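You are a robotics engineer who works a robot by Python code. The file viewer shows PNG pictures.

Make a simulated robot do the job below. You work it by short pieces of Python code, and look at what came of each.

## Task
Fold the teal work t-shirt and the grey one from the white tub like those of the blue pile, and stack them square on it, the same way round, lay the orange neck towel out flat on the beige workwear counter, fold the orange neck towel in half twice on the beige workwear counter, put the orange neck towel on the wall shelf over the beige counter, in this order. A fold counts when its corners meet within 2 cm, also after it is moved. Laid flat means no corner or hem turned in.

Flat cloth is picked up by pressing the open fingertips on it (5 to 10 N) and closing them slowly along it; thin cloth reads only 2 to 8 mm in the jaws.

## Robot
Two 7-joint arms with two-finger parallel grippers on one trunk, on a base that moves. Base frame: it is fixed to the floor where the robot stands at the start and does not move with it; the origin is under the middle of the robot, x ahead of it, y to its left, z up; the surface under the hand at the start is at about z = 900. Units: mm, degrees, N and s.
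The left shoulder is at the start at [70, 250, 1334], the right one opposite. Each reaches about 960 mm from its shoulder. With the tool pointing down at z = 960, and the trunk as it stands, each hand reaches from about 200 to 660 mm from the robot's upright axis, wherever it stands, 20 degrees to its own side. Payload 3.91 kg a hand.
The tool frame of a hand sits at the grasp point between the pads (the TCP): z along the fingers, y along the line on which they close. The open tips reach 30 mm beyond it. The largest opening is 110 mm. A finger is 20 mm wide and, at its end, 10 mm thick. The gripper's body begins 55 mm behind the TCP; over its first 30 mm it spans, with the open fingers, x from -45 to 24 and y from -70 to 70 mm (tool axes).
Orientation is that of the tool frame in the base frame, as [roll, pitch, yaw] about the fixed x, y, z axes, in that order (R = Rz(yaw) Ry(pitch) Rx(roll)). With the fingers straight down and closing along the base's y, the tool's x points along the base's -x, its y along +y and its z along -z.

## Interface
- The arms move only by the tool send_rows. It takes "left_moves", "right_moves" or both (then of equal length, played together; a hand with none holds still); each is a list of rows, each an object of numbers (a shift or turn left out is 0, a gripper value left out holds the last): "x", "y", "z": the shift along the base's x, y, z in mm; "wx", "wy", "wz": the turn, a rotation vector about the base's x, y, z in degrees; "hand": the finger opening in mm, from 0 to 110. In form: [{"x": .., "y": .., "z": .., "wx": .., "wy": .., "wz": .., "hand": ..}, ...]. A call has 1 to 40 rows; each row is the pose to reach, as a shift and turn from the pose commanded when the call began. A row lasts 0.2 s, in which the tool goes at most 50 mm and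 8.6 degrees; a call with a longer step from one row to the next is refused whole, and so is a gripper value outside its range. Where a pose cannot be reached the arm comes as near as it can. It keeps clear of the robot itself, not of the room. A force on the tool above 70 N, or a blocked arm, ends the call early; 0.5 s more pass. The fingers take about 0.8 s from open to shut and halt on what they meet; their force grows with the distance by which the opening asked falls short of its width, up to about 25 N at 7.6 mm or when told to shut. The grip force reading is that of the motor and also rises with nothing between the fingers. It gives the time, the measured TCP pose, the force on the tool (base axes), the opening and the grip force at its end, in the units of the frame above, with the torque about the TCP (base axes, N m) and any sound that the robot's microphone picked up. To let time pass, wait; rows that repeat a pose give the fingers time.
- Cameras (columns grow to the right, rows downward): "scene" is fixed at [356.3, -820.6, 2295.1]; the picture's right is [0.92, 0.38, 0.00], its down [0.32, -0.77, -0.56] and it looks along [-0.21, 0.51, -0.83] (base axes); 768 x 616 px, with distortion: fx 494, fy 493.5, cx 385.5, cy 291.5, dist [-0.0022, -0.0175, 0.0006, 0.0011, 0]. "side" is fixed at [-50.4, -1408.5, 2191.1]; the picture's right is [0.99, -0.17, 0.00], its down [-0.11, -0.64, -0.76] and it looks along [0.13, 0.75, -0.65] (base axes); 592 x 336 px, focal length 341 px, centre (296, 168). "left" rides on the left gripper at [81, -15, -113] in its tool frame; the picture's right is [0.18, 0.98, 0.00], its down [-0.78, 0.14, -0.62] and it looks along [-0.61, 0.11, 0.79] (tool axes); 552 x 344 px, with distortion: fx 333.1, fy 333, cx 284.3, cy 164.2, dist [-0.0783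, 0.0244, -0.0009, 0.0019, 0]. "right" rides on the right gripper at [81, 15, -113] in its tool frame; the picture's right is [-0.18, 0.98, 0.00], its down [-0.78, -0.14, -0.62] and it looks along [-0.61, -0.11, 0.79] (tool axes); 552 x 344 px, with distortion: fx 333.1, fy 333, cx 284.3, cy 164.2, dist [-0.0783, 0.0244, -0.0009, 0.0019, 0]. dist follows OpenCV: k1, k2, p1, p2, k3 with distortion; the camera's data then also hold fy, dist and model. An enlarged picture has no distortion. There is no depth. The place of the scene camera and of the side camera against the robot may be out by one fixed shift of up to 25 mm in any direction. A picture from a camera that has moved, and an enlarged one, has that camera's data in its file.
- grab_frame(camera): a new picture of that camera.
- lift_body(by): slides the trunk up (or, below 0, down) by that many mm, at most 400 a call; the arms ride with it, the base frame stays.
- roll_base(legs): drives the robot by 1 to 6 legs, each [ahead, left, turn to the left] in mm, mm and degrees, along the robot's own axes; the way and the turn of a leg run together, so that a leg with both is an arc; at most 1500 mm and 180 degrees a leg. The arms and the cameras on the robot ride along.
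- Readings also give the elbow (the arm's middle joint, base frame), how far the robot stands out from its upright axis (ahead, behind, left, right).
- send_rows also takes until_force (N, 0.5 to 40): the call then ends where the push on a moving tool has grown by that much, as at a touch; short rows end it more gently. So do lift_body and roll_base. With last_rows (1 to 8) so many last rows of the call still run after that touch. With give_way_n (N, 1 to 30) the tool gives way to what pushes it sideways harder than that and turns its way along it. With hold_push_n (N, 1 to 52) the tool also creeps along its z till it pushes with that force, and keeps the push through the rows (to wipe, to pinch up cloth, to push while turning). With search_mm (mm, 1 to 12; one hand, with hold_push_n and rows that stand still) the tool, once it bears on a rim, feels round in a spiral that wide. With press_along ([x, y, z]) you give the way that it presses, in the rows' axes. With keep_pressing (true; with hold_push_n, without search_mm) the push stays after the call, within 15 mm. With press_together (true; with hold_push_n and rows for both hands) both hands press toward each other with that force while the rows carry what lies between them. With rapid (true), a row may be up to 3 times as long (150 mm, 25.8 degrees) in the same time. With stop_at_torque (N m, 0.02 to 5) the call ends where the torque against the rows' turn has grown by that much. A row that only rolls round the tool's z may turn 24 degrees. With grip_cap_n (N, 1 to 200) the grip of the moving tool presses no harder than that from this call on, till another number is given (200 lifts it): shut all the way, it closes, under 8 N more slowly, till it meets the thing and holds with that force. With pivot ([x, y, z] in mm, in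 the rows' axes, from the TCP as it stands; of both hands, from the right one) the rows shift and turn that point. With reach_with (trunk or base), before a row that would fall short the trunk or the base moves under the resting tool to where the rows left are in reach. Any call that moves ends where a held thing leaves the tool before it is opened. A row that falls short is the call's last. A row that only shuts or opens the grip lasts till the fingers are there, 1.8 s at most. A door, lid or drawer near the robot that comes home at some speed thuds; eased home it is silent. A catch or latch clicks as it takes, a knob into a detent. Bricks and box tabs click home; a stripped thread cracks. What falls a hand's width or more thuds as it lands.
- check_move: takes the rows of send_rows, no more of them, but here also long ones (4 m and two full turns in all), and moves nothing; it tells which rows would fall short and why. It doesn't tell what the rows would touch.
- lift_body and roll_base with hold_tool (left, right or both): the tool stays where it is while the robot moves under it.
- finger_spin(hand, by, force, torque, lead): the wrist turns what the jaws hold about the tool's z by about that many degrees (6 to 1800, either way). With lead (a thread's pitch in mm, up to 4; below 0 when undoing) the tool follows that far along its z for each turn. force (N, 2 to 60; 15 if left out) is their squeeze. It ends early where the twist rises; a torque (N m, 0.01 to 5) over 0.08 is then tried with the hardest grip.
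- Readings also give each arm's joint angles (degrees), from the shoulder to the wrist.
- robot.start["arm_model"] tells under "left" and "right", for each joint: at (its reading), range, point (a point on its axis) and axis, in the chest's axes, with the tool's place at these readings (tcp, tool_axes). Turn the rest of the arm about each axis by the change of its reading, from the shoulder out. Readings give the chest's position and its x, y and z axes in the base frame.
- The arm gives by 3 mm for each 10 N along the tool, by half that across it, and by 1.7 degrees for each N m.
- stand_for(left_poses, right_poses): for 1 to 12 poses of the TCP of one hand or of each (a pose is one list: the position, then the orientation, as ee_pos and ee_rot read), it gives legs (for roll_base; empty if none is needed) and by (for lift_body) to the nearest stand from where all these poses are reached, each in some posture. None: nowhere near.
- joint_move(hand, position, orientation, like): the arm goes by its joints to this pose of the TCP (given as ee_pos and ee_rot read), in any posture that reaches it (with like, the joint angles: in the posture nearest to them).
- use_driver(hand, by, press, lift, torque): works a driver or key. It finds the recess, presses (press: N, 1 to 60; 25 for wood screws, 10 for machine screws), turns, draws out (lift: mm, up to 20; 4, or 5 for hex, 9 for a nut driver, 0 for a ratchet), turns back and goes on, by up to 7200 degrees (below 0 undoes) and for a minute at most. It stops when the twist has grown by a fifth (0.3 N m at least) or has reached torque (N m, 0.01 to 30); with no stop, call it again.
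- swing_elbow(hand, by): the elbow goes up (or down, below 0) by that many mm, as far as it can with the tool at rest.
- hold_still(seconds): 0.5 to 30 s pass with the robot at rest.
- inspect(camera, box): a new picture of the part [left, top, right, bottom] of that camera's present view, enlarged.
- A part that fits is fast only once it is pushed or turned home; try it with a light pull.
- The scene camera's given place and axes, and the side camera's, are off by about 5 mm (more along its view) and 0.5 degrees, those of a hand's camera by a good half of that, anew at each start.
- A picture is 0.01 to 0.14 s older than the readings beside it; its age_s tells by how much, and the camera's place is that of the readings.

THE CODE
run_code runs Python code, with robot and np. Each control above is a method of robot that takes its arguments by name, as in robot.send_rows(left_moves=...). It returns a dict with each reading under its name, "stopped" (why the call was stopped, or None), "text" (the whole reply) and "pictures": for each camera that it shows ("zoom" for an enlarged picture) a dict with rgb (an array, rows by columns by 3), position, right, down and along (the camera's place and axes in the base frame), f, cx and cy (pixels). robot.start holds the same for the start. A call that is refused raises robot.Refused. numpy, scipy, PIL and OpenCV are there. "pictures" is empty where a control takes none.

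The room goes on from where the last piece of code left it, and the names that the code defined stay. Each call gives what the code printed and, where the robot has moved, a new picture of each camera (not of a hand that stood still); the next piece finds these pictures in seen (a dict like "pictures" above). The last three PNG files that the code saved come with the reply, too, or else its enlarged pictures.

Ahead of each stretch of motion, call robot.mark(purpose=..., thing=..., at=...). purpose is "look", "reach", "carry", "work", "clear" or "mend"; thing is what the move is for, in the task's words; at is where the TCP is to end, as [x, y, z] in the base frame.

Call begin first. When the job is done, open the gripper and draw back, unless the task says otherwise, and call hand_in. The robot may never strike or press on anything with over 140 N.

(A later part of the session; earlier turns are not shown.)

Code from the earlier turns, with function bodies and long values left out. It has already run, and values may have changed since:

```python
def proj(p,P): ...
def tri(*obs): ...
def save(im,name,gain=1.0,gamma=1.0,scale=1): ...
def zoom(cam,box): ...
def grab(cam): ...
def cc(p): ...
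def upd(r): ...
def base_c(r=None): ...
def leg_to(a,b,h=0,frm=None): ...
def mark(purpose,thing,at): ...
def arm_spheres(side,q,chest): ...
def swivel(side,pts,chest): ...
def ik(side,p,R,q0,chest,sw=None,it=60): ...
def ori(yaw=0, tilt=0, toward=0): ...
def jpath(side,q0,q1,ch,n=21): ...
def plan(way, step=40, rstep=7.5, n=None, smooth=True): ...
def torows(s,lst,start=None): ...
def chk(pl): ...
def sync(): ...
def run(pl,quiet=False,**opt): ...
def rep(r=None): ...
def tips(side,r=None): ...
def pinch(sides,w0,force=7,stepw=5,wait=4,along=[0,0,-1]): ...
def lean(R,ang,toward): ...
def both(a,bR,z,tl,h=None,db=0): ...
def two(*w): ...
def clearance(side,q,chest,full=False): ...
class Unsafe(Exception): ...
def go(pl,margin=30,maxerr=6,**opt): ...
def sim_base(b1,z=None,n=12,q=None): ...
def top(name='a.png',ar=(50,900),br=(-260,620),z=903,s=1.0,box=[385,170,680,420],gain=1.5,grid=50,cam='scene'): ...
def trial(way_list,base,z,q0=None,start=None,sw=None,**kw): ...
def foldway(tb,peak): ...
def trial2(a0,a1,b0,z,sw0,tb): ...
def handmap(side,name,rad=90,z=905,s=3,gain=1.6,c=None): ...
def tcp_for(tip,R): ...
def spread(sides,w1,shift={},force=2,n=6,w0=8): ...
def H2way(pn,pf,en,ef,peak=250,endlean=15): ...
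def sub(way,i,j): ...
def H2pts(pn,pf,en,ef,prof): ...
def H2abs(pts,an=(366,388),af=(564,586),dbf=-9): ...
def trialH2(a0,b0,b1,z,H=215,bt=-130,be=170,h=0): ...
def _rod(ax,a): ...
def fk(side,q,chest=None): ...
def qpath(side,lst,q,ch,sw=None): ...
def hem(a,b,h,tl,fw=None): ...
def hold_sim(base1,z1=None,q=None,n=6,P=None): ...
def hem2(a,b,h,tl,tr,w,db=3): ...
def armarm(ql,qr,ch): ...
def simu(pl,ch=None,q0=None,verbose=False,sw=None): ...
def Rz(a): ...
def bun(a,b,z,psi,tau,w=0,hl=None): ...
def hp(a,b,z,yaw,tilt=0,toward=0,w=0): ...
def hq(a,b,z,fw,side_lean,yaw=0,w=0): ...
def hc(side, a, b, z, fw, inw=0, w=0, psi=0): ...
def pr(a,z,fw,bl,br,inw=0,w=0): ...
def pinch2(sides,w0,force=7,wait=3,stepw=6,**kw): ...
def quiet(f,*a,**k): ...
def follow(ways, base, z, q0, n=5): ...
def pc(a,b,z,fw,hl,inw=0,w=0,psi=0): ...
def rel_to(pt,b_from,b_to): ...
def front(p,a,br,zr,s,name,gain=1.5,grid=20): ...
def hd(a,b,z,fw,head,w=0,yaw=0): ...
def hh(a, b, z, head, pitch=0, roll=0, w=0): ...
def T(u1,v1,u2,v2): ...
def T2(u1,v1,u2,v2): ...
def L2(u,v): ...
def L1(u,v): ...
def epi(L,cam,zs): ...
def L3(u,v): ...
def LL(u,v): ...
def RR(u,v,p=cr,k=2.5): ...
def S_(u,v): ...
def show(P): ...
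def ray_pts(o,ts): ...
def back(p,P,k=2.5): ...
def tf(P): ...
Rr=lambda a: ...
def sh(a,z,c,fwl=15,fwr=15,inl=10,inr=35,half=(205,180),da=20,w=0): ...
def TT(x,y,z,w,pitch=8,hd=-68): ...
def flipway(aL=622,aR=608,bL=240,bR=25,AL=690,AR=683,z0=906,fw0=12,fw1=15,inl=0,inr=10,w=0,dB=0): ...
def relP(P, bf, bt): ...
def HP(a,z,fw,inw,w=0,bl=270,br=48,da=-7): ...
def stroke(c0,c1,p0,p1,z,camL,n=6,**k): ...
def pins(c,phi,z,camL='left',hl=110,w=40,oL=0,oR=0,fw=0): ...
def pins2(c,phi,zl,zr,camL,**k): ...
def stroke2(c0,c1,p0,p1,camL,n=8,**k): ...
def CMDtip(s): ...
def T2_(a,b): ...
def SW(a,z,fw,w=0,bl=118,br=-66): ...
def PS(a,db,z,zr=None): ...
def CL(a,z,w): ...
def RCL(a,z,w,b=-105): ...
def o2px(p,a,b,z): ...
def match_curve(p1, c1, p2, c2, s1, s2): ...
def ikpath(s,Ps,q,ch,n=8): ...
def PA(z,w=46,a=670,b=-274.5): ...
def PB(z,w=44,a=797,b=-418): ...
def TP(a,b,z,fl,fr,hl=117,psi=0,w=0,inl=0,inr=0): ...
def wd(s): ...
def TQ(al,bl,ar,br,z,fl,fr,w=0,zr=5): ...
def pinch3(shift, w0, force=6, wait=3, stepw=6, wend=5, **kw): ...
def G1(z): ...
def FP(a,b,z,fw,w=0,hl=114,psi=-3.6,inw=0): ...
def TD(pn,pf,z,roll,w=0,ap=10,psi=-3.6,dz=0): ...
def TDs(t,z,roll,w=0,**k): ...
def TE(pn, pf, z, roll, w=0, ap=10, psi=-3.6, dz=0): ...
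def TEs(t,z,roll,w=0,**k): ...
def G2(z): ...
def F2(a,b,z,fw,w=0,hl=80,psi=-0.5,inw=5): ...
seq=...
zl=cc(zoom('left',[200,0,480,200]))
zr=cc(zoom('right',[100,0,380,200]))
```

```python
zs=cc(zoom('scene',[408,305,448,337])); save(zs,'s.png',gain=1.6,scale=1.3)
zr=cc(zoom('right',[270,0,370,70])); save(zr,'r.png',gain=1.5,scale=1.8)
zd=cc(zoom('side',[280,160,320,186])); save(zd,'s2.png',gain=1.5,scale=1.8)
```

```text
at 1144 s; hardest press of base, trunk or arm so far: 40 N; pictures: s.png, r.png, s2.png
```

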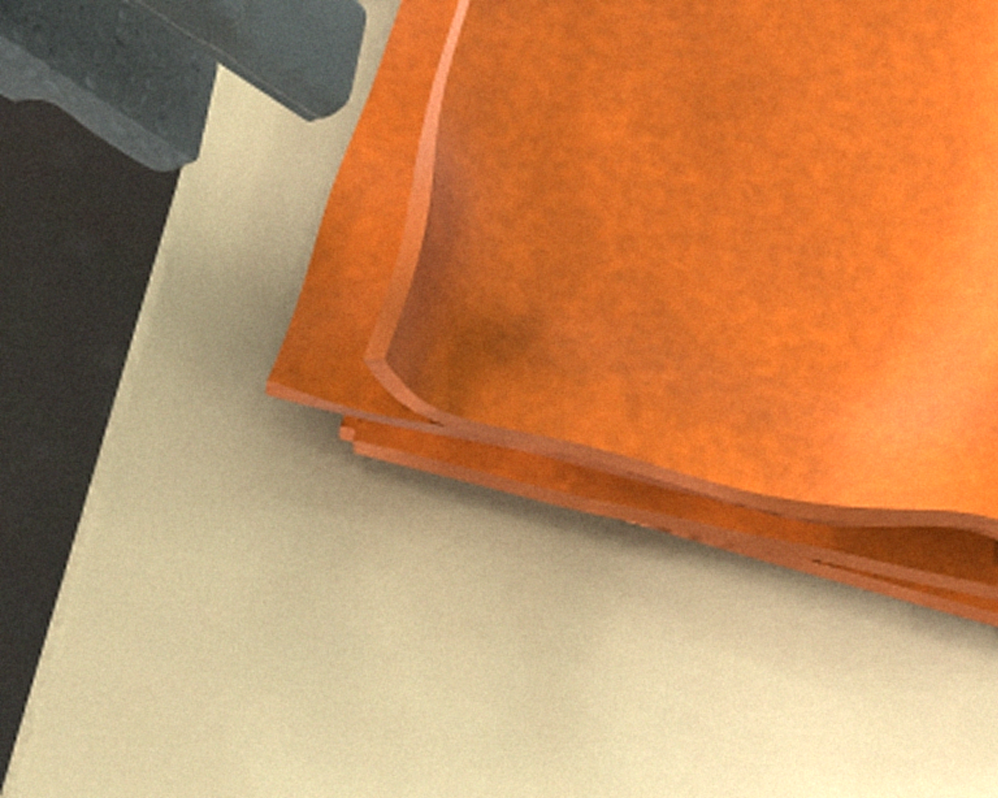

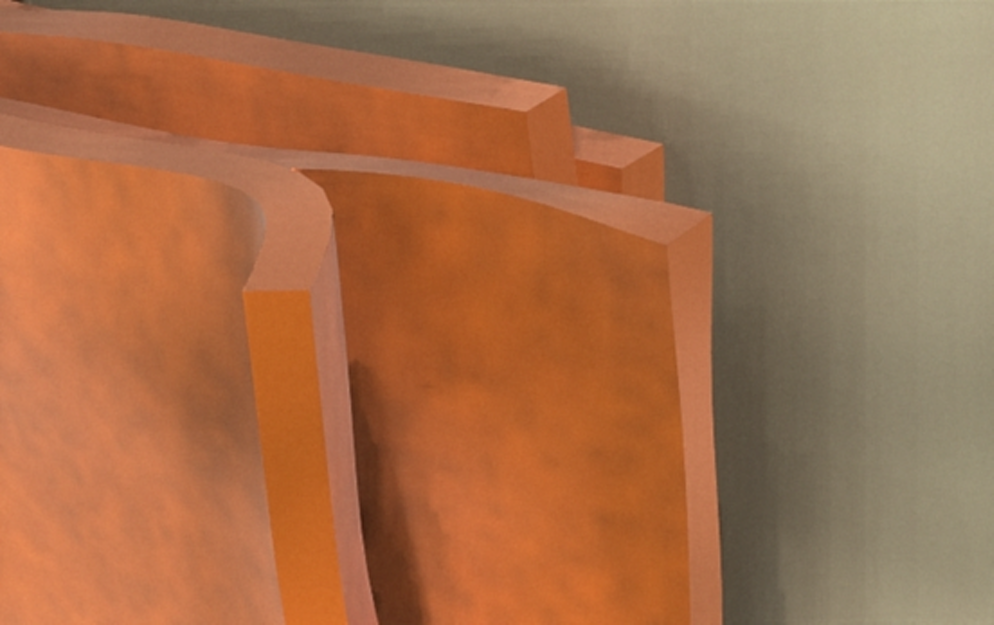

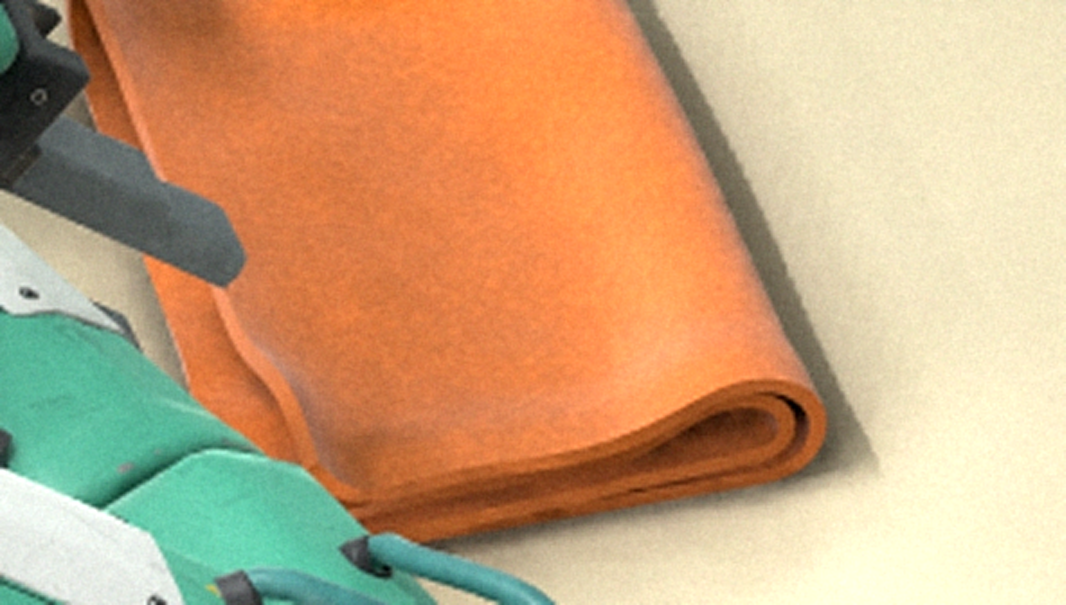

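```python
Cn={}
for n,(s_,r_) in {'bottom':((340,434),(644,156)),'second':((354,447),(546,100)),'inner':((267,388),(690,228)),'top':((374,361),(277,291))}.items():
    Cn[n]=tri((zs,s_[0]/1.3,s_[1]/1.3),(zr,r_[0]/1.8,r_[1]/1.8)); print(n,Cn[n])
```

```text
bottom (array([142.9, -72.3, 909.1]), [0.5106650059314084, 0.5106650059313262])
second (array([146.2, -77.3, 914.4]), [0.5632403001679825, 0.5632403001677603])
inner (array([129.7, -73.6, 920.4]), [0.7169914364615091, 0.7169914364615032])
top (array([147.5, -74. , 938.2]), [0.6759779536883087, 0.6759779536881922])
at 1144 s; hardest press of base, trunk or arm so far: 40 N; pictures: none, as the robot has not moved
```

```python
mark('work','orange neck towel',[132,-48,937])
Lh=hc('left',135,135,985,40,5,26,0)
w=two((Lh,hc('right',112,-50,965,22,0,0,0)),(Lh,hc('right',108,-50,930,2,0,0,0)),(Lh,hc('right',112,-50,907,0,0,0,0)))
r=go(plan(w,step=22,rstep=7),margin=25,quiet=True)
r=go(plan({'right':[hc('right',133,-50,907,0,0,0,0)]},step=4),margin=25)
zr=cc(zoom('right',[130,20,380,190])); save(zr,'r.png',gain=1.5,scale=1.6)
top('s1.png',(80,380),(-130,190),912,3,[400,250,510,360])
```

```text
sim left 8 rows; clear (74, 'lwall', 7, 3) err 0 q [10, 46, -40, 138, 12, -80, -35] elb [-201.  456. 1061.] sw 55
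 sim right 8 rows; clear (63, 'pile', 7, 7) err 0 q [53, 17, -82, 105, 55, -95, -5] elb [  64. -417. 1107.] sw 64
 arm-arm (44, 20, 20, 0)
 sim right 6 rows; clear (63, 'pile', 7, 0) err 0 q [53, 17, -81, 102, 55, -94, -7] elb [  69. -415. 1112.] sw 64
t 1147.4 stopped: None | base [-325.1  -79.8    1.4] chest z 1340.2
  left tcp [ 115.8  137.7 1007.9] z [0.64, -0.09, -0.76] y [0.77, 0.0, 0.64] F [-0.5  0.1  1.1] w 25.9 g 0.1 elb [-202.  455. 1063.] q [10, 46, -40, 138, 12, -81, -34] sw 55 clr 73 lwall
  right tcp [133.7 -49.9 937. ] z [-0.0, -0.0, -1.0] y [-1.0, 0.0, 0.0] F [-0.9  0.  -0.1] w 0.0 g 19.4 elb [  68. -416. 1112.] q [54, 17, -81, 102, 55, -94, -7] sw 64 clr 65 pile
  extra {'hardest press of base, trunk or arm so far': '40 N', 'stops so far': 1}
at 1147 s; hardest press of base, trunk or arm so far: 40 N; pictures: scene, right, left, side, r.png, s1.png
```

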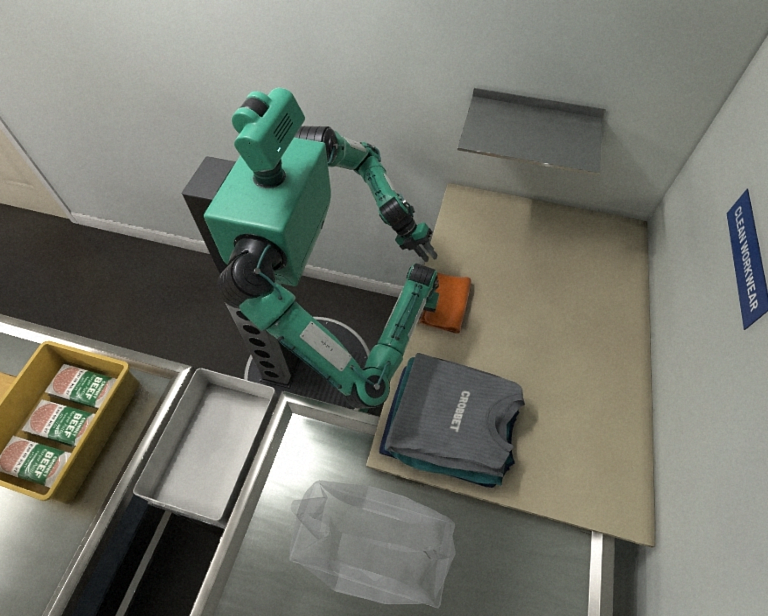

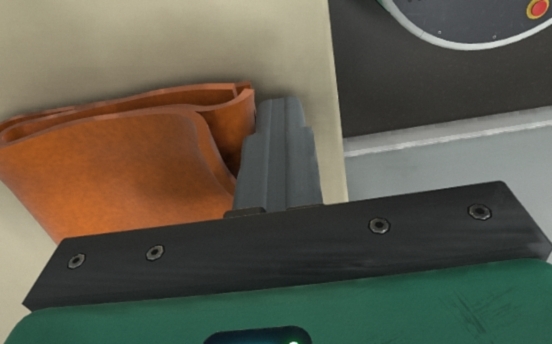

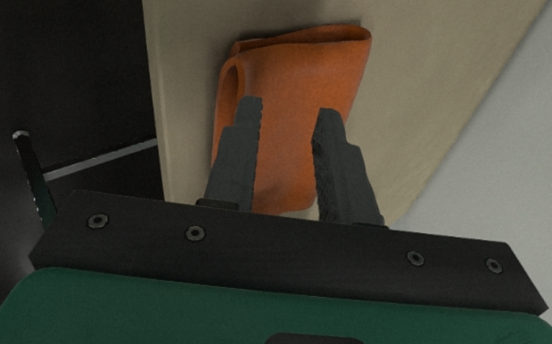

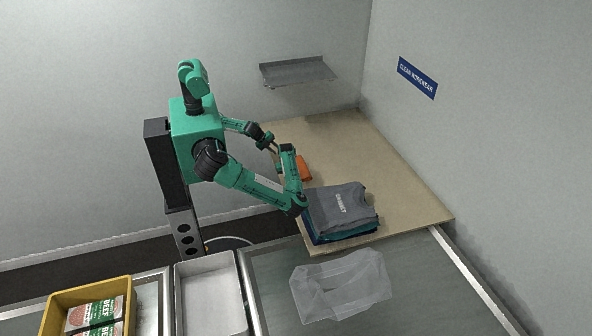

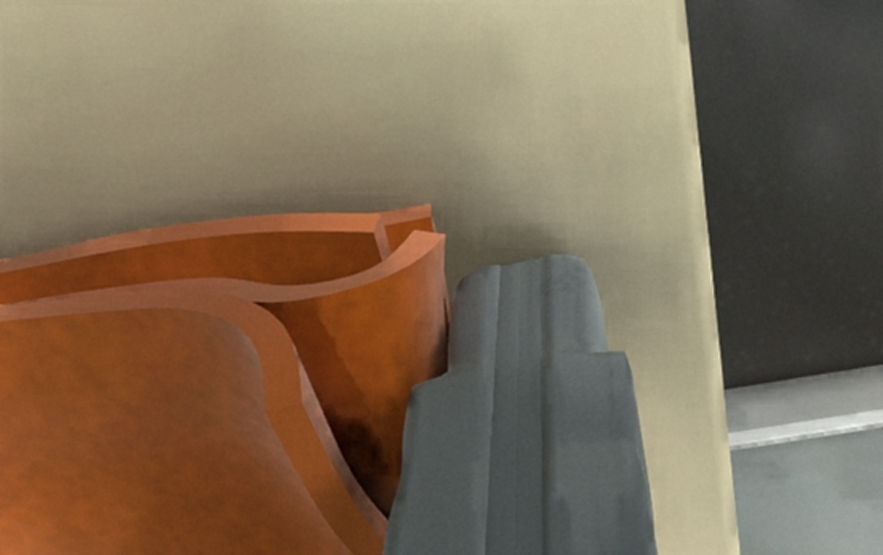

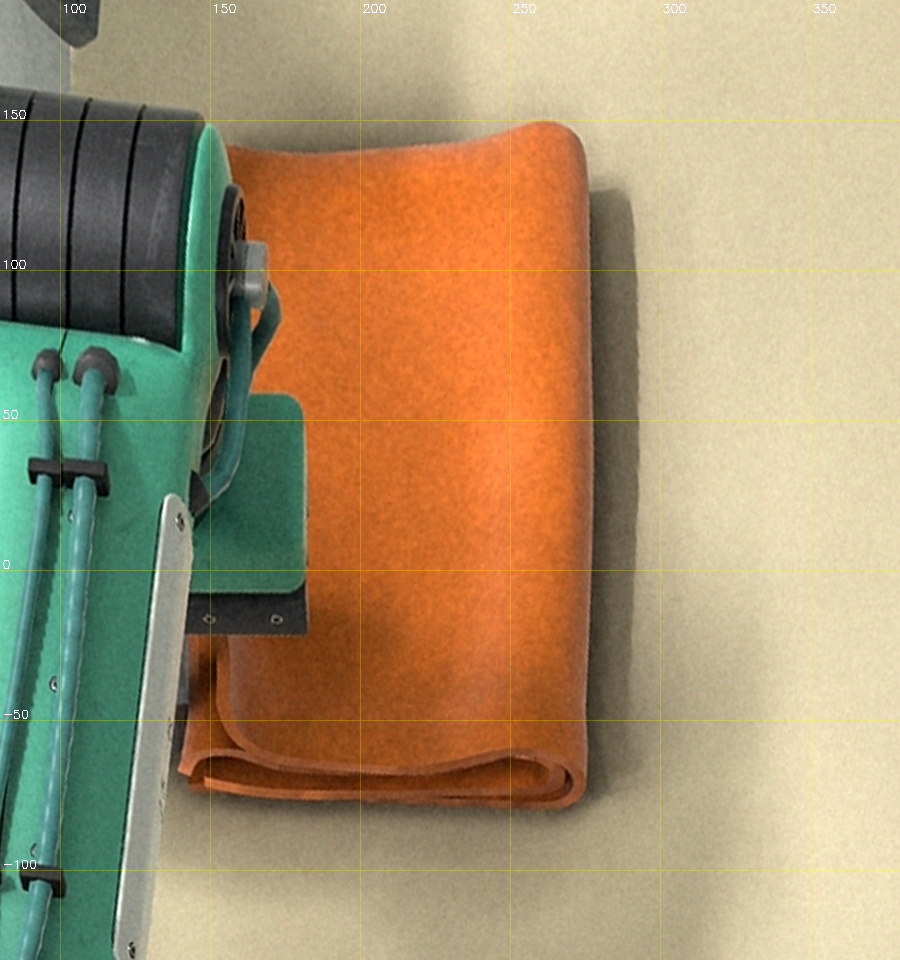

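```python
mark('mend','orange neck towel',[100,-48,945])
r=go(plan({'right':[hc('right',116,-50,912,8,0,0,0),hc('right',112,-48,925,32,0,24,0),hc('right',122,-46,928,50,0,36,0)]},step=14,rstep=7),margin=15)
zr=cc(zoom('right',[130,20,380,190])); save(zr,'r.png',gain=1.5,scale=1.6)
top('s1.png',(80,380),(-130,190),912,3,[400,250,510,360])
```

```text
sim right 8 rows; clear (59, 'pile', 7, 7) err 0 q [54, 14, -105, 117, 0, -103, 16] elb [  67. -397. 1104.] sw 70
t 1149.5 stopped: None | base [-325.1  -79.8    1.4] chest z 1340.2
  left tcp [ 115.8  137.6 1007.9] z [0.64, -0.09, -0.76] y [0.77, 0.0, 0.64] F [-0.4 -0.   1. ] w 25.9 g 0.0 elb [-202.  455. 1063.] q [10, 46, -40, 138, 12, -81, -34] sw 55 clr 73 lwall
  right tcp [ 98.3 -46.5 947.2] z [0.77, -0.0, -0.64] y [-0.64, 0.0, -0.77] F [-1.2  0.   0.5] w 35.9 g 0.0 elb [  66. -397. 1103.] q [54, 14, -106, 117, 0, -104, 16] sw 70 clr 58 pile
  extra {'hardest press of base, trunk or arm so far': '40 N', 'stops so far': 1}
at 1149 s; hardest press of base, trunk or arm so far: 40 N; pictures: scene, right, side, r.png, s1.png
```

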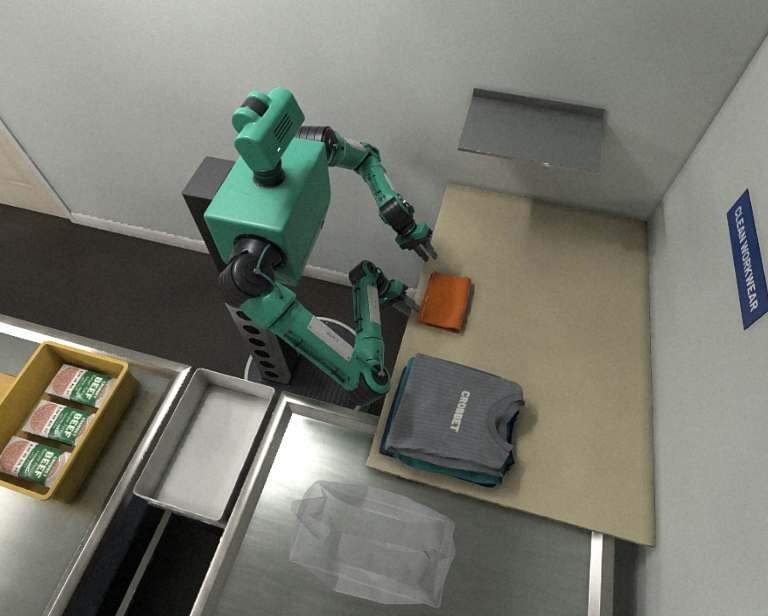

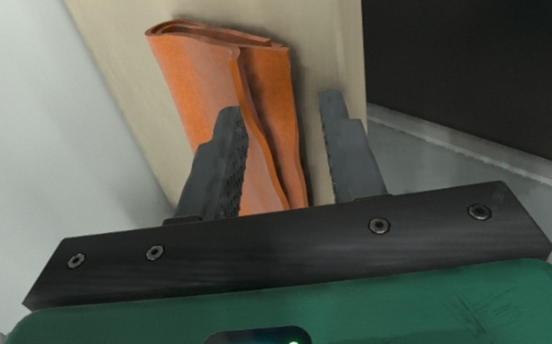

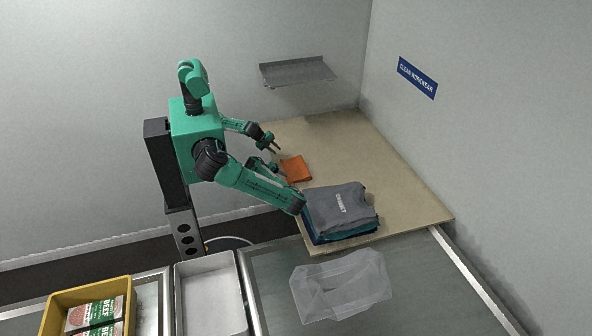

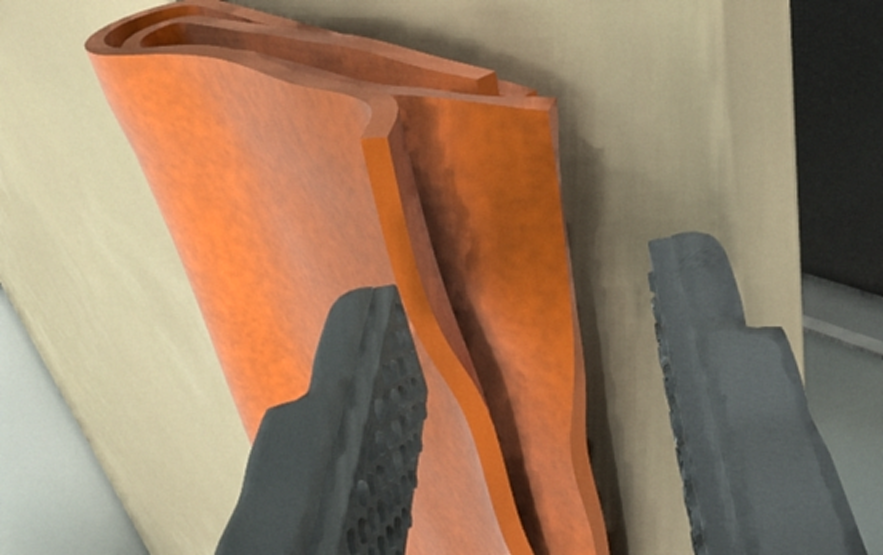

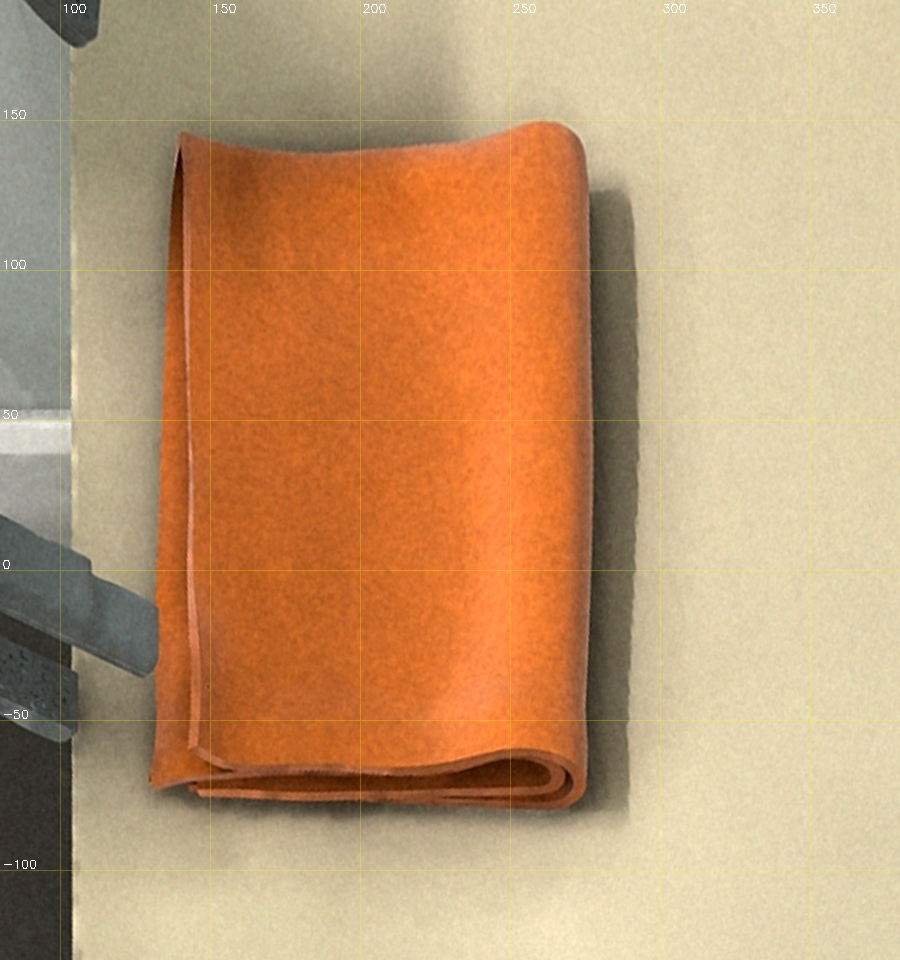

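```python
Bn=base_c(); S8=[-430,-75,1.4]; Z8=1340
PINb=30
Lhov=hp(215,PINb,965,0,0,0,108); Rhov=hc('right',20,-62,960,75,10,80,0)
w=two((hp(240,105,1000,-55,15,0,80),hc('right',110,-55,960,58,5,50,0)),(relP(Lhov,S8,Bn),relP(Rhov,S8,Bn)))
q=trial([w],Bn,Z8); sim_base(S8,q=q)
q=trial([two((hp(215,PINb,918,0,0,0,108),hc('right',15,-62,935,85,10,80,0)),(hp(127,PINb,918,0,0,0,108),hc('right',15,-62,935,85,10,80,0)))],S8,Z8,q)
q=trial([{'right':[hc('right',70,-62,900,90,10,80,0),hc('right',40,0,900,90,10,80,0),hc('right',98,18,906,90,10,0,0)]}],S8,Z8,q)
Lpark=hc('left',-130,190,960,55,0,30,0)
q=trial([{'left':[hp(120,60,990,-20,10,0,60),hp(20,180,1010,-70,35,0,30),Lpark]}],S8,Z8,q)
for S9,Z9 in (([-200,-40,12],1460),([-215,-10,18],1460)):
    print('==',S9)
    Ph=hc('right',320,400,1440,55,0,0,90)
    q2=trial([{'right':[hc('right',95,18,1100,75,10,0,0),hc('right',60,120,1330,62,5,0,40),relP(Ph,S9,S8)]}],S8,Z9,q)
    sim_base(S9,Z9,q=q2)
    q3=trial([{'right':[hc('right',320,470,1400,52,0,0,90),hc('right',320,440,1315,55,0,0,90),hc('right',320,380,1350,55,0,30,90)]}],S9,Z9,q2)
```

```text
sim left 14 rows; clear (98, 'lwall', 7, 0) err 2 q [42, 3, -30, 79, 24, -114, 30] elb [  16.  192. 1054.] sw 23
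 sim right 14 rows; clear (60, 'pile', 7, 0) err 0 q [58, 17, -121, 119, -29, -103, 22] elb [  73. -423. 1124.] sw 81
 sim base {'left': (113, 'counter', 7, np.float64(0.0)), 'right': (64, 'counter', 17, np.float64(0.0))}
 sim left 5 rows; clear (82, 'counter', 17, 4) err 2 q [30, 8, -33, 94, 24, -114, 36] elb [-158.  225. 1003.] sw 23
 sim right 5 rows; clear (137, 'pile', 7, 4) err 0 q [54, 15, -126, 111, -40, -107, 25] elb [ -42. -400. 1103.] sw 82
 sim right 6 rows; clear (72, 'counter', 17, 5) err 0 q [54, 4, -122, 89, -38, -96, 29] elb [ -39. -329. 1095.] sw 85
 sim left 15 rows; clear (-11, 'lwall', 7, 14) err 63 q [-8, 68, -67, 143, -43, -74, 2] elb [-392.  541. 1175.] sw 99
== [-200, -40, 12]
 sim right 14 rows; clear (140, 'counter', 17, 0) err 0 q [100, -3, -87, 73, 100, -40, -91] elb [  36. -272. 1530.] sw 94
 sim base {'left': (-43, 'lwall', 7, np.float64(1.0)), 'right': (135, 'shelf', 17, np.float64(1.0))}
 sim right 7 rows; clear (6, 'shelf', 17, 4) err 0 q [95, 0, -94, 80, 94, -32, -88] elb [ 306. -170. 1492.] sw 96
== [-215, -10, 18]
 sim right 14 rows; clear (139, 'counter', 17, 0) err 0 q [101, 10, -89, 83, 98, -39, -87] elb [  36. -360. 1537.] sw 95
 sim base {'left': (-61, 'lwall', 7, np.float64(1.0)), 'right': (135, 'shelf', 17, np.float64(1.0))}
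 sim right 7 rows; clear (6, 'shelf', 17, 4) err 0 q [96, 13, -96, 89, 91, -31, -83] elb [ 322. -170. 1500.] sw 97
at 1149 s; hardest press of base, trunk or arm so far: 40 N; pictures: none, as the robot has not moved
```

```python
Lp=lambda a,z,w=20: hc('left',a,32,z,0,0,w,0)
Rhov=hc('right',20,-62,950,80,8,60,0)
w=two((hc('left',215,80,985,20,0,20,0),hc('right',108,-52,950,56,3,50,0)),(relP(Lp(226,968),S8,Bn),relP(Rhov,S8,Bn)))
q=trial([w],Bn,Z8); sim_base(S8,q=q)
q=trial([two((Lp(226,920),hc('right',15,-62,940,88,8,60,0)),(Lp(138,920),hc('right',15,-62,940,88,8,60,0)))],S8,Z8,q)
q=trial([{'right':[hc('right',68,-62,905,90,8,60,0),hc('right',30,0,900,90,8,64,0),hc('right',98,18,906,90,5,0,0)]}],S8,Z8,q)
Lpark=hc('left',110,150,985,35,0,30,0)
q=trial([{'left':[Lp(140,975),Lpark]}],S8,Z8,q)
for S9,Z9 in (([-210,-55,10],1460),):
    Ph=hc('right',320,400,1440,55,0,0,90)
    q2=trial([{'right':[hc('right',95,18,1100,78,5,0,0),hc('right',50,-20,1300,68,0,0,15),hc('right',60,150,1430,60,0,0,55),relP(Ph,S9,S8)]}],S8,Z9,q)
    sim_base(S9,Z9,q=q2)
    q3=trial([{'right':[hc('right',320,460,1400,52,0,0,90),hc('right',320,428,1316,52,0,0,90),hc('right',320,370,1350,52,0,30,90)]}],S9,Z9,q2)
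```

```text
sim left 7 rows; clear (110, 'lwall', 7, 0) err 0 q [49, 11, -44, 77, 40, -107, -51] elb [  44.  242. 1092.] sw 39
 sim right 7 rows; clear (55, 'counter', 17, 6) err 0 q [56, 15, -124, 115, -33, -107, 23] elb [  71. -406. 1115.] sw 81
 sim base {'left': (132, 'counter', 18, np.float64(0.0)), 'right': (55, 'counter', 17, np.float64(0.0))}
 sim left 5 rows; clear (84, 'counter', 18, 1) err 0 q [38, 16, -45, 92, 38, -108, -44] elb [-121.  278. 1041.] sw 39
 sim right 5 rows; clear (134, 'pile', 7, 1) err 0 q [55, 13, -127, 109, -41, -110, 25] elb [ -40. -387. 1102.] sw 83
 sim right 6 rows; clear (73, 'counter', 17, 5) err 0 q [53, 2, -121, 86, -35, -100, 28] elb [ -43. -314. 1090.] sw 83
 arm-arm (58, 18, 18, 5)
 sim left 7 rows; clear (102, 'lwall', 7, 6) err 0 q [23, 40, -41, 125, 21, -87, -40] elb [-236.  428. 1057.] sw 52
 sim right 18 rows; clear (138, 'counter', 17, 0) err 0 q [91, -10, -73, 66, 89, -51, -96] elb [  33. -226. 1470.] sw 76
 arm-arm (34, 20, 18, 2)
 sim base {'left': (18, 'shelf', 12, np.float64(1.0)), 'right': (135, 'shelf', 17, np.float64(1.0))}
 sim right 6 rows; clear (15, 'shelf', 17, 3) err 0 q [85, -5, -79, 73, 85, -48, -94] elb [ 281. -167. 1427.] sw 77
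at 1149 s; hardest press of base, trunk or arm so far: 40 N; pictures: none, as the robot has not moved
```

```python
mark('reach','orange neck towel',[226,32,948])
r=go(plan(w,step=35),margin=35,quiet=True)
assert sim_base(S8)>40
r=upd(robot.roll_base(legs=[leg_to(*S8)])); sync(); rep()
Rw=hc('right',15,-62,945,88,8,60,0)
r=go(plan(two((Lp(224,938),Rw)),step=20),margin=35,quiet=True)
r=go(plan({'left':[Lp(224,910)]},step=6),margin=30,until_force=2.5,quiet=True); z=tips('left')[2]; print(tips('left'))
mark('carry','orange neck towel',[137,32,945])
pl=plan({'left':[Lp(137,z)]},step=9); pl['left']=[Lp(224,z)]*2+pl['left']
r=go(pl,margin=30,hold_push_n=4,press_along=[0,0,-1])
zr=cc(grab('right')); save(zr,'r.png',gain=1.5,scale=1.6)
top('s1.png',(0,300),(-130,190),912,3,[380,250,500,360])
zd=cc(zoom('side',[255,140,325,190])); save(zd,'s2.png',gain=1.5,scale=1.8)
```

```text
sim left 7 rows; clear (110, 'lwall', 7, 0) err 0 q [49, 11, -44, 77, 40, -108, -51] elb [  46.  243. 1091.] sw 39
 sim right 7 rows; clear (55, 'counter', 17, 6) err 0 q [56, 15, -124, 115, -33, -107, 24] elb [  72. -406. 1115.] sw 81
 sim base {'left': (134, 'counter', 18, np.float64(0.0)), 'right': (59, 'pile', 7, np.float64(0.0))}
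t 1153.9 stopped: None | base [-426.6  -73.9    1.5] chest z 1339.3
  left tcp [230.2  32.2 997.2] z [-0.0, -0.0, -1.0] y [1.0, -0.01, -0.0] F [0.2 0.4 0.6] w 20.0 g 0.1 elb [ -57.  250. 1091.] q [49, 11, -44, 78, 40, -108, -51] sw 39 clr 134 counter
  right tcp [ -5.  -66.1 954.8] z [0.97, 0.14, -0.17] y [-0.18, -0.0, -0.98] F [-0.9  0.2  1.2] w 59.9 g 0.1 elb [ -51. -420. 1092.] q [52, 18, -119, 115, -38, -104, 18] sw 74 clr 138 pile
  extra {'hardest press of base, trunk or arm so far': '40 N', 'stops so far': 1}
 sim left 2 rows; clear (102, 'counter', 18, 1) err 0 q [47, 11, -45, 77, 39, -105, -51] elb [ -65.  250. 1079.] sw 40
 sim right 2 rows; clear (134, 'steel', 7, 1) err 0 q [50, 16, -122, 110, -46, -107, 20] elb [ -55. -407. 1081.] sw 75
 sim left 5 rows; clear (74, 'counter', 18, 4) err 0 q [46, 11, -46, 74, 38, -101, -52] elb [ -72.  248. 1072.] sw 40
[224.4  31.3 916.6]
 sim left 12 rows; clear (81, 'counter', 17, 11) err 0 q [37, 16, -46, 93, 38, -108, -44] elb [-119.  281. 1038.] sw 39
t 1160.2 stopped: None | base [-426.4  -74.     1.5] chest z 1339.3
  left tcp [136.   32.1 945.4] z [0.01, 0.0, -1.0] y [1.0, 0.01, 0.01] F [0.8 0.4 3.6] w 20.0 g 0.1 elb [-122.  283. 1038.] q [37, 16, -46, 94, 38, -108, -43] sw 39 clr 81 counter
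  right tcp [-16.3 -65.8 946.6] z [0.99, 0.14, -0.03] y [-0.04, -0.0, -1.0] F [-0.8 -0.2  0.5] w 59.9 g 0.1 elb [ -83. -426. 1060.] q [45, 18, -116, 111, -52, -103, 15] sw 68 clr 113 steel
  extra {'hardest press of base, trunk or arm so far': '40 N', 'stops so far': 1}
at 1161 s; hardest press of base, trunk or arm so far: 40 N; pictures: scene, right, left, side, r.png, s1.png, s2.png
```

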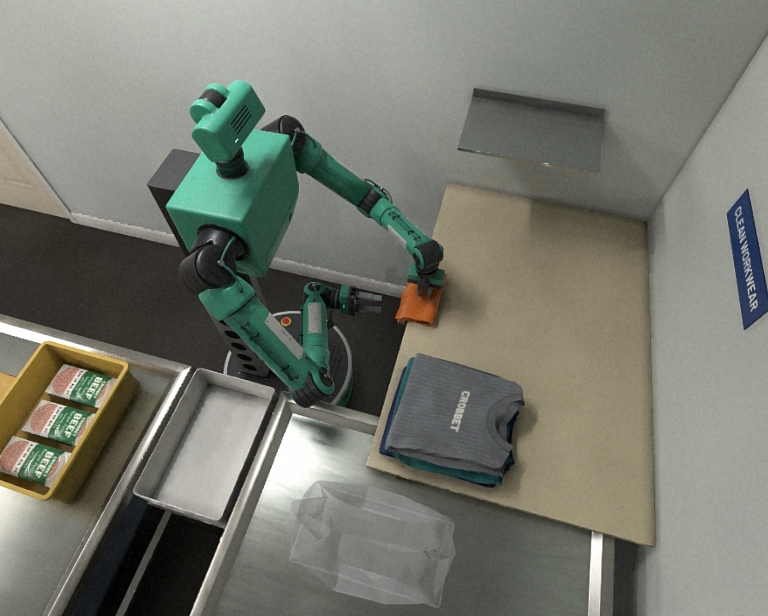

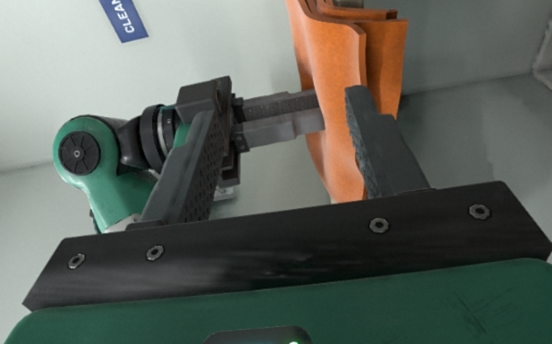

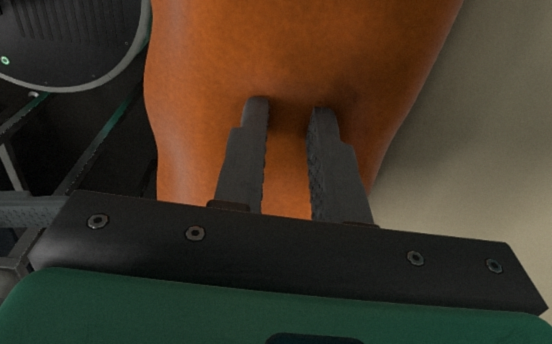

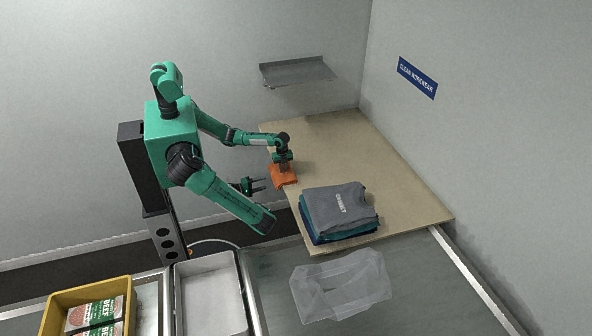

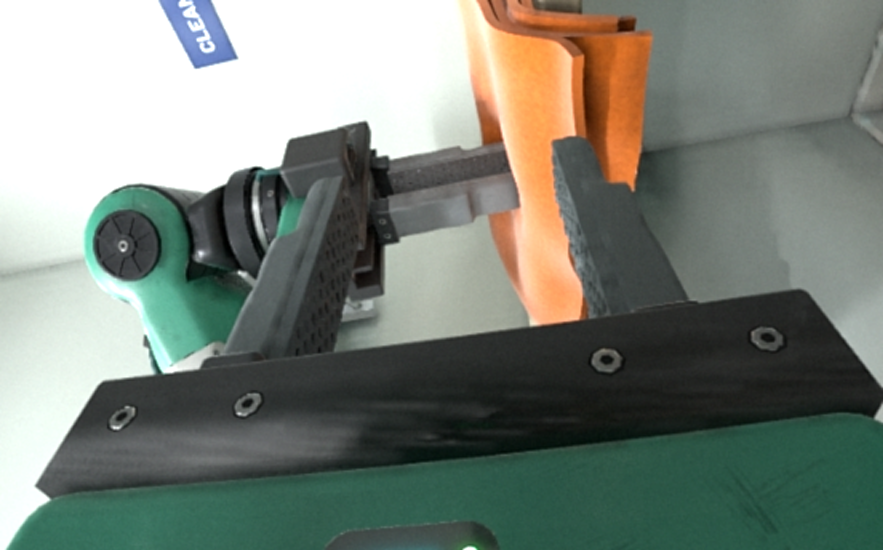

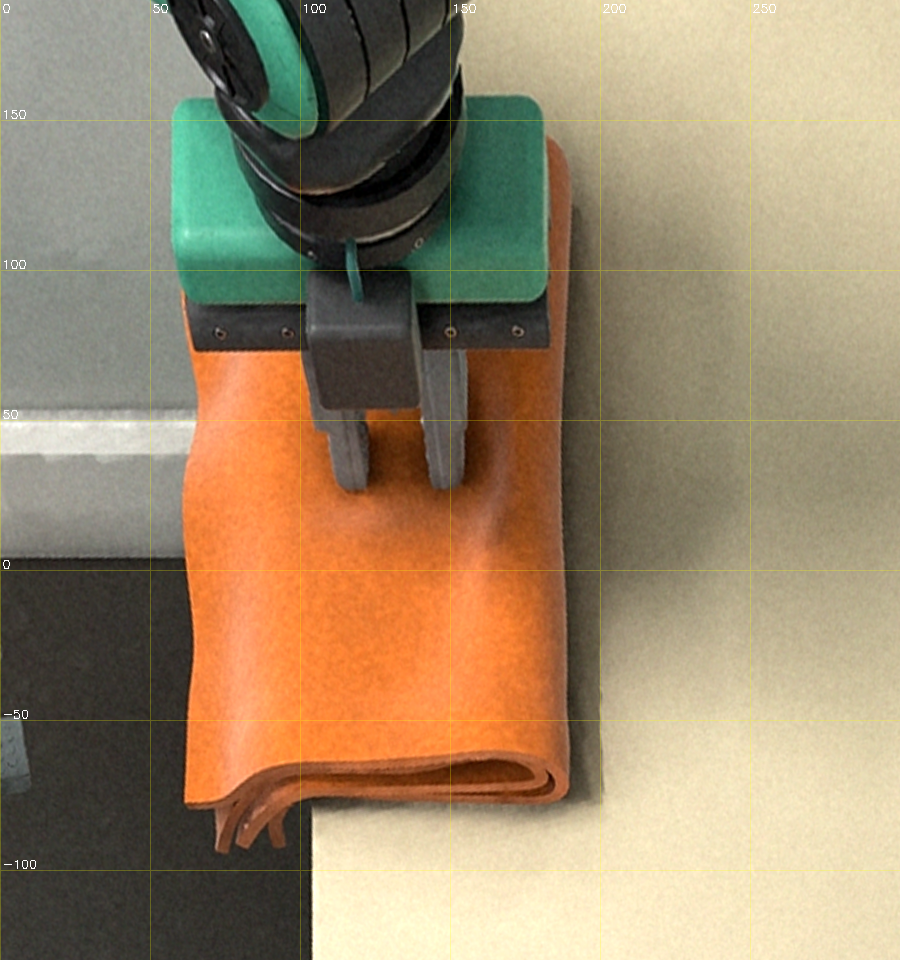

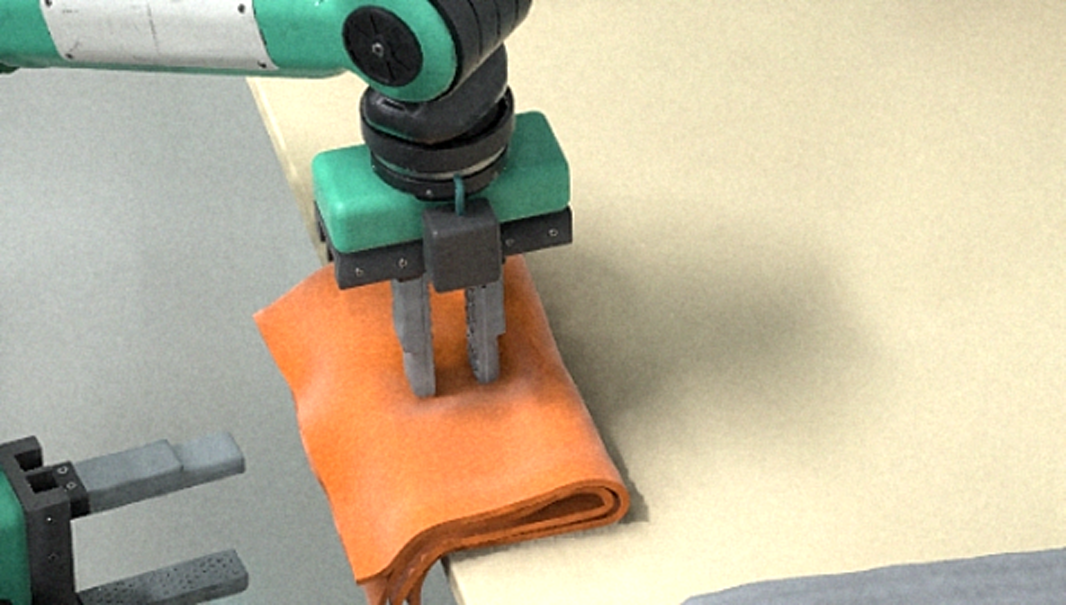

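```python
print(rep())
pr_=grab('right'); pl_=grab('left'); ps_=grab('scene')
save(pr_['rgb'],'r.png',scale=2); save(pl_['rgb'],'l.png',scale=2); save(ps_['rgb'],'s.png')
```

```text
t 1160.2 stopped: None | base [-426.4  -74.     1.5] chest z 1339.3
  left tcp [136.   32.1 945.4] z [0.01, 0.0, -1.0] y [1.0, 0.01, 0.01] F [0.8 0.4 3.6] w 20.0 g 0.1 elb [-122.  283. 1038.] q [37, 16, -46, 94, 38, -108, -43] sw 39 clr 81 counter
  right tcp [-16.3 -65.8 946.6] z [0.99, 0.14, -0.03] y [-0.04, -0.0, -1.0] F [-0.8 -0.2  0.5] w 59.9 g 0.1 elb [ -83. -426. 1060.] q [45, 18, -116, 111, -52, -103, 15] sw 68 clr 113 steel
  extra {'hardest press of base, trunk or arm so far': '40 N', 'stops so far': 1}
None
at 1161 s; hardest press of base, trunk or arm so far: 40 N; pictures: r.png, l.png, s.png
```

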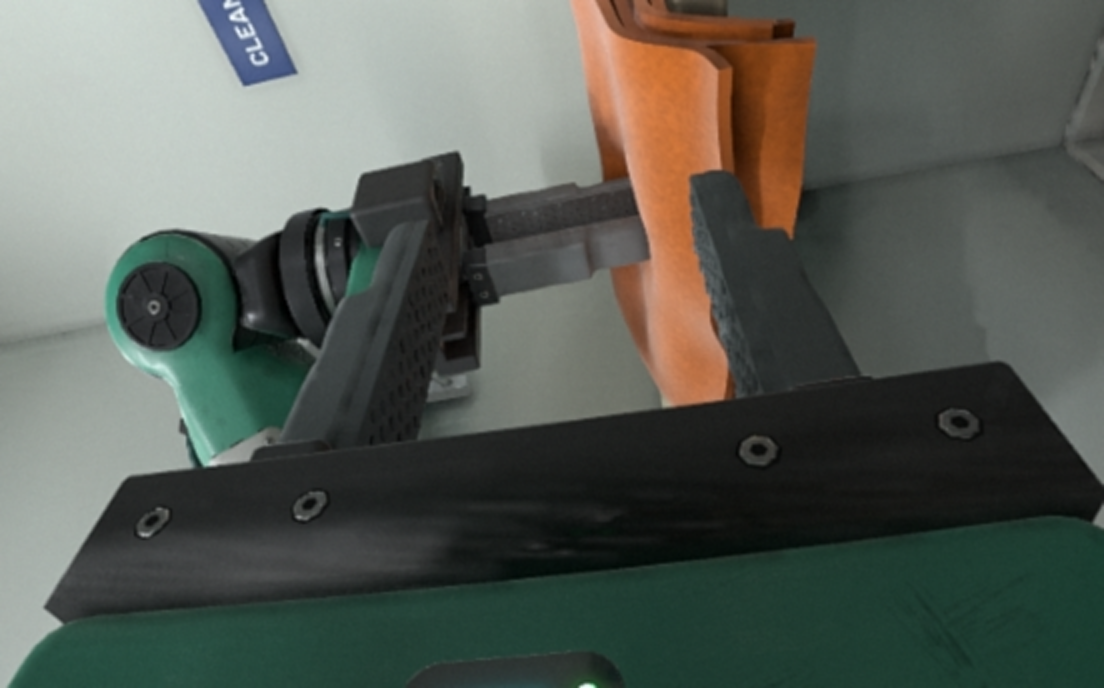

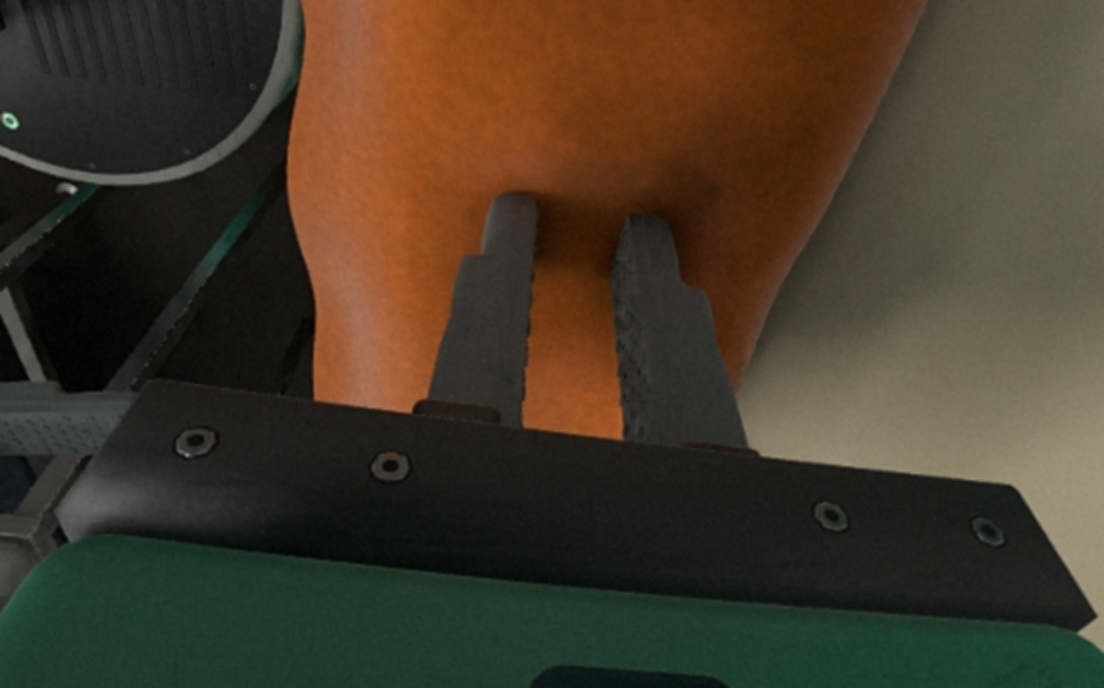

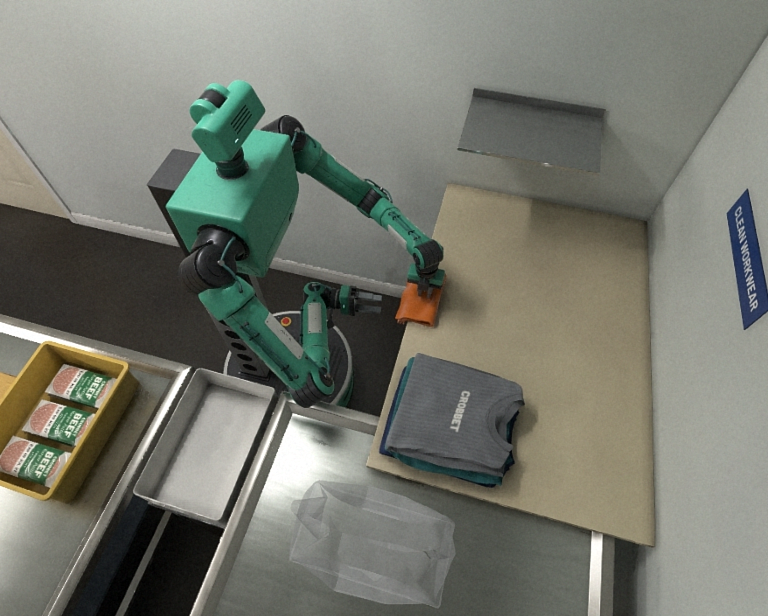

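```python
z1=zoom('scene',[380,255,470,345]); save(z1['rgb'],'z1.png')
pside=grab('side')
u,v=proj(pside,np.array([100,20,900.]))[:2] if True else (0,0)
print(u,v)
z2=zoom('side',[int(u)-30,int(v)-25,int(u)+30,int(v)+25]); save(z2['rgb'],'z2.png')
z3=zoom('right',[270,0,440,210]); save(z3['rgb'],'z3.png')
print(cc(pr_) if False else '')
print({k:(v if k!='rgb' else None) for k,v in pr_.items()})
```

```text
278.65603329905133 176.62120796818058

{'position': array([ -95. , -175.7,  935.6]), 'right': array([-0.1,  0.2, -1. ]), 'down': array([-0.8,  0.6,  0.2]), 'along': array([0.6, 0.8, 0.1]), 'f': 333.1, 'cx': 284.3, 'cy': 164.2, 'fy': 333.0, 'dist': array([-0.1,  0. , -0. ,  0. ,  0. ]), 'model': 'radial', 'age_s': 0.057, 'rgb': None}
at 1161 s; hardest press of base, trunk or arm so far: 40 N; pictures: z1.png, z2.png, z3.png
```

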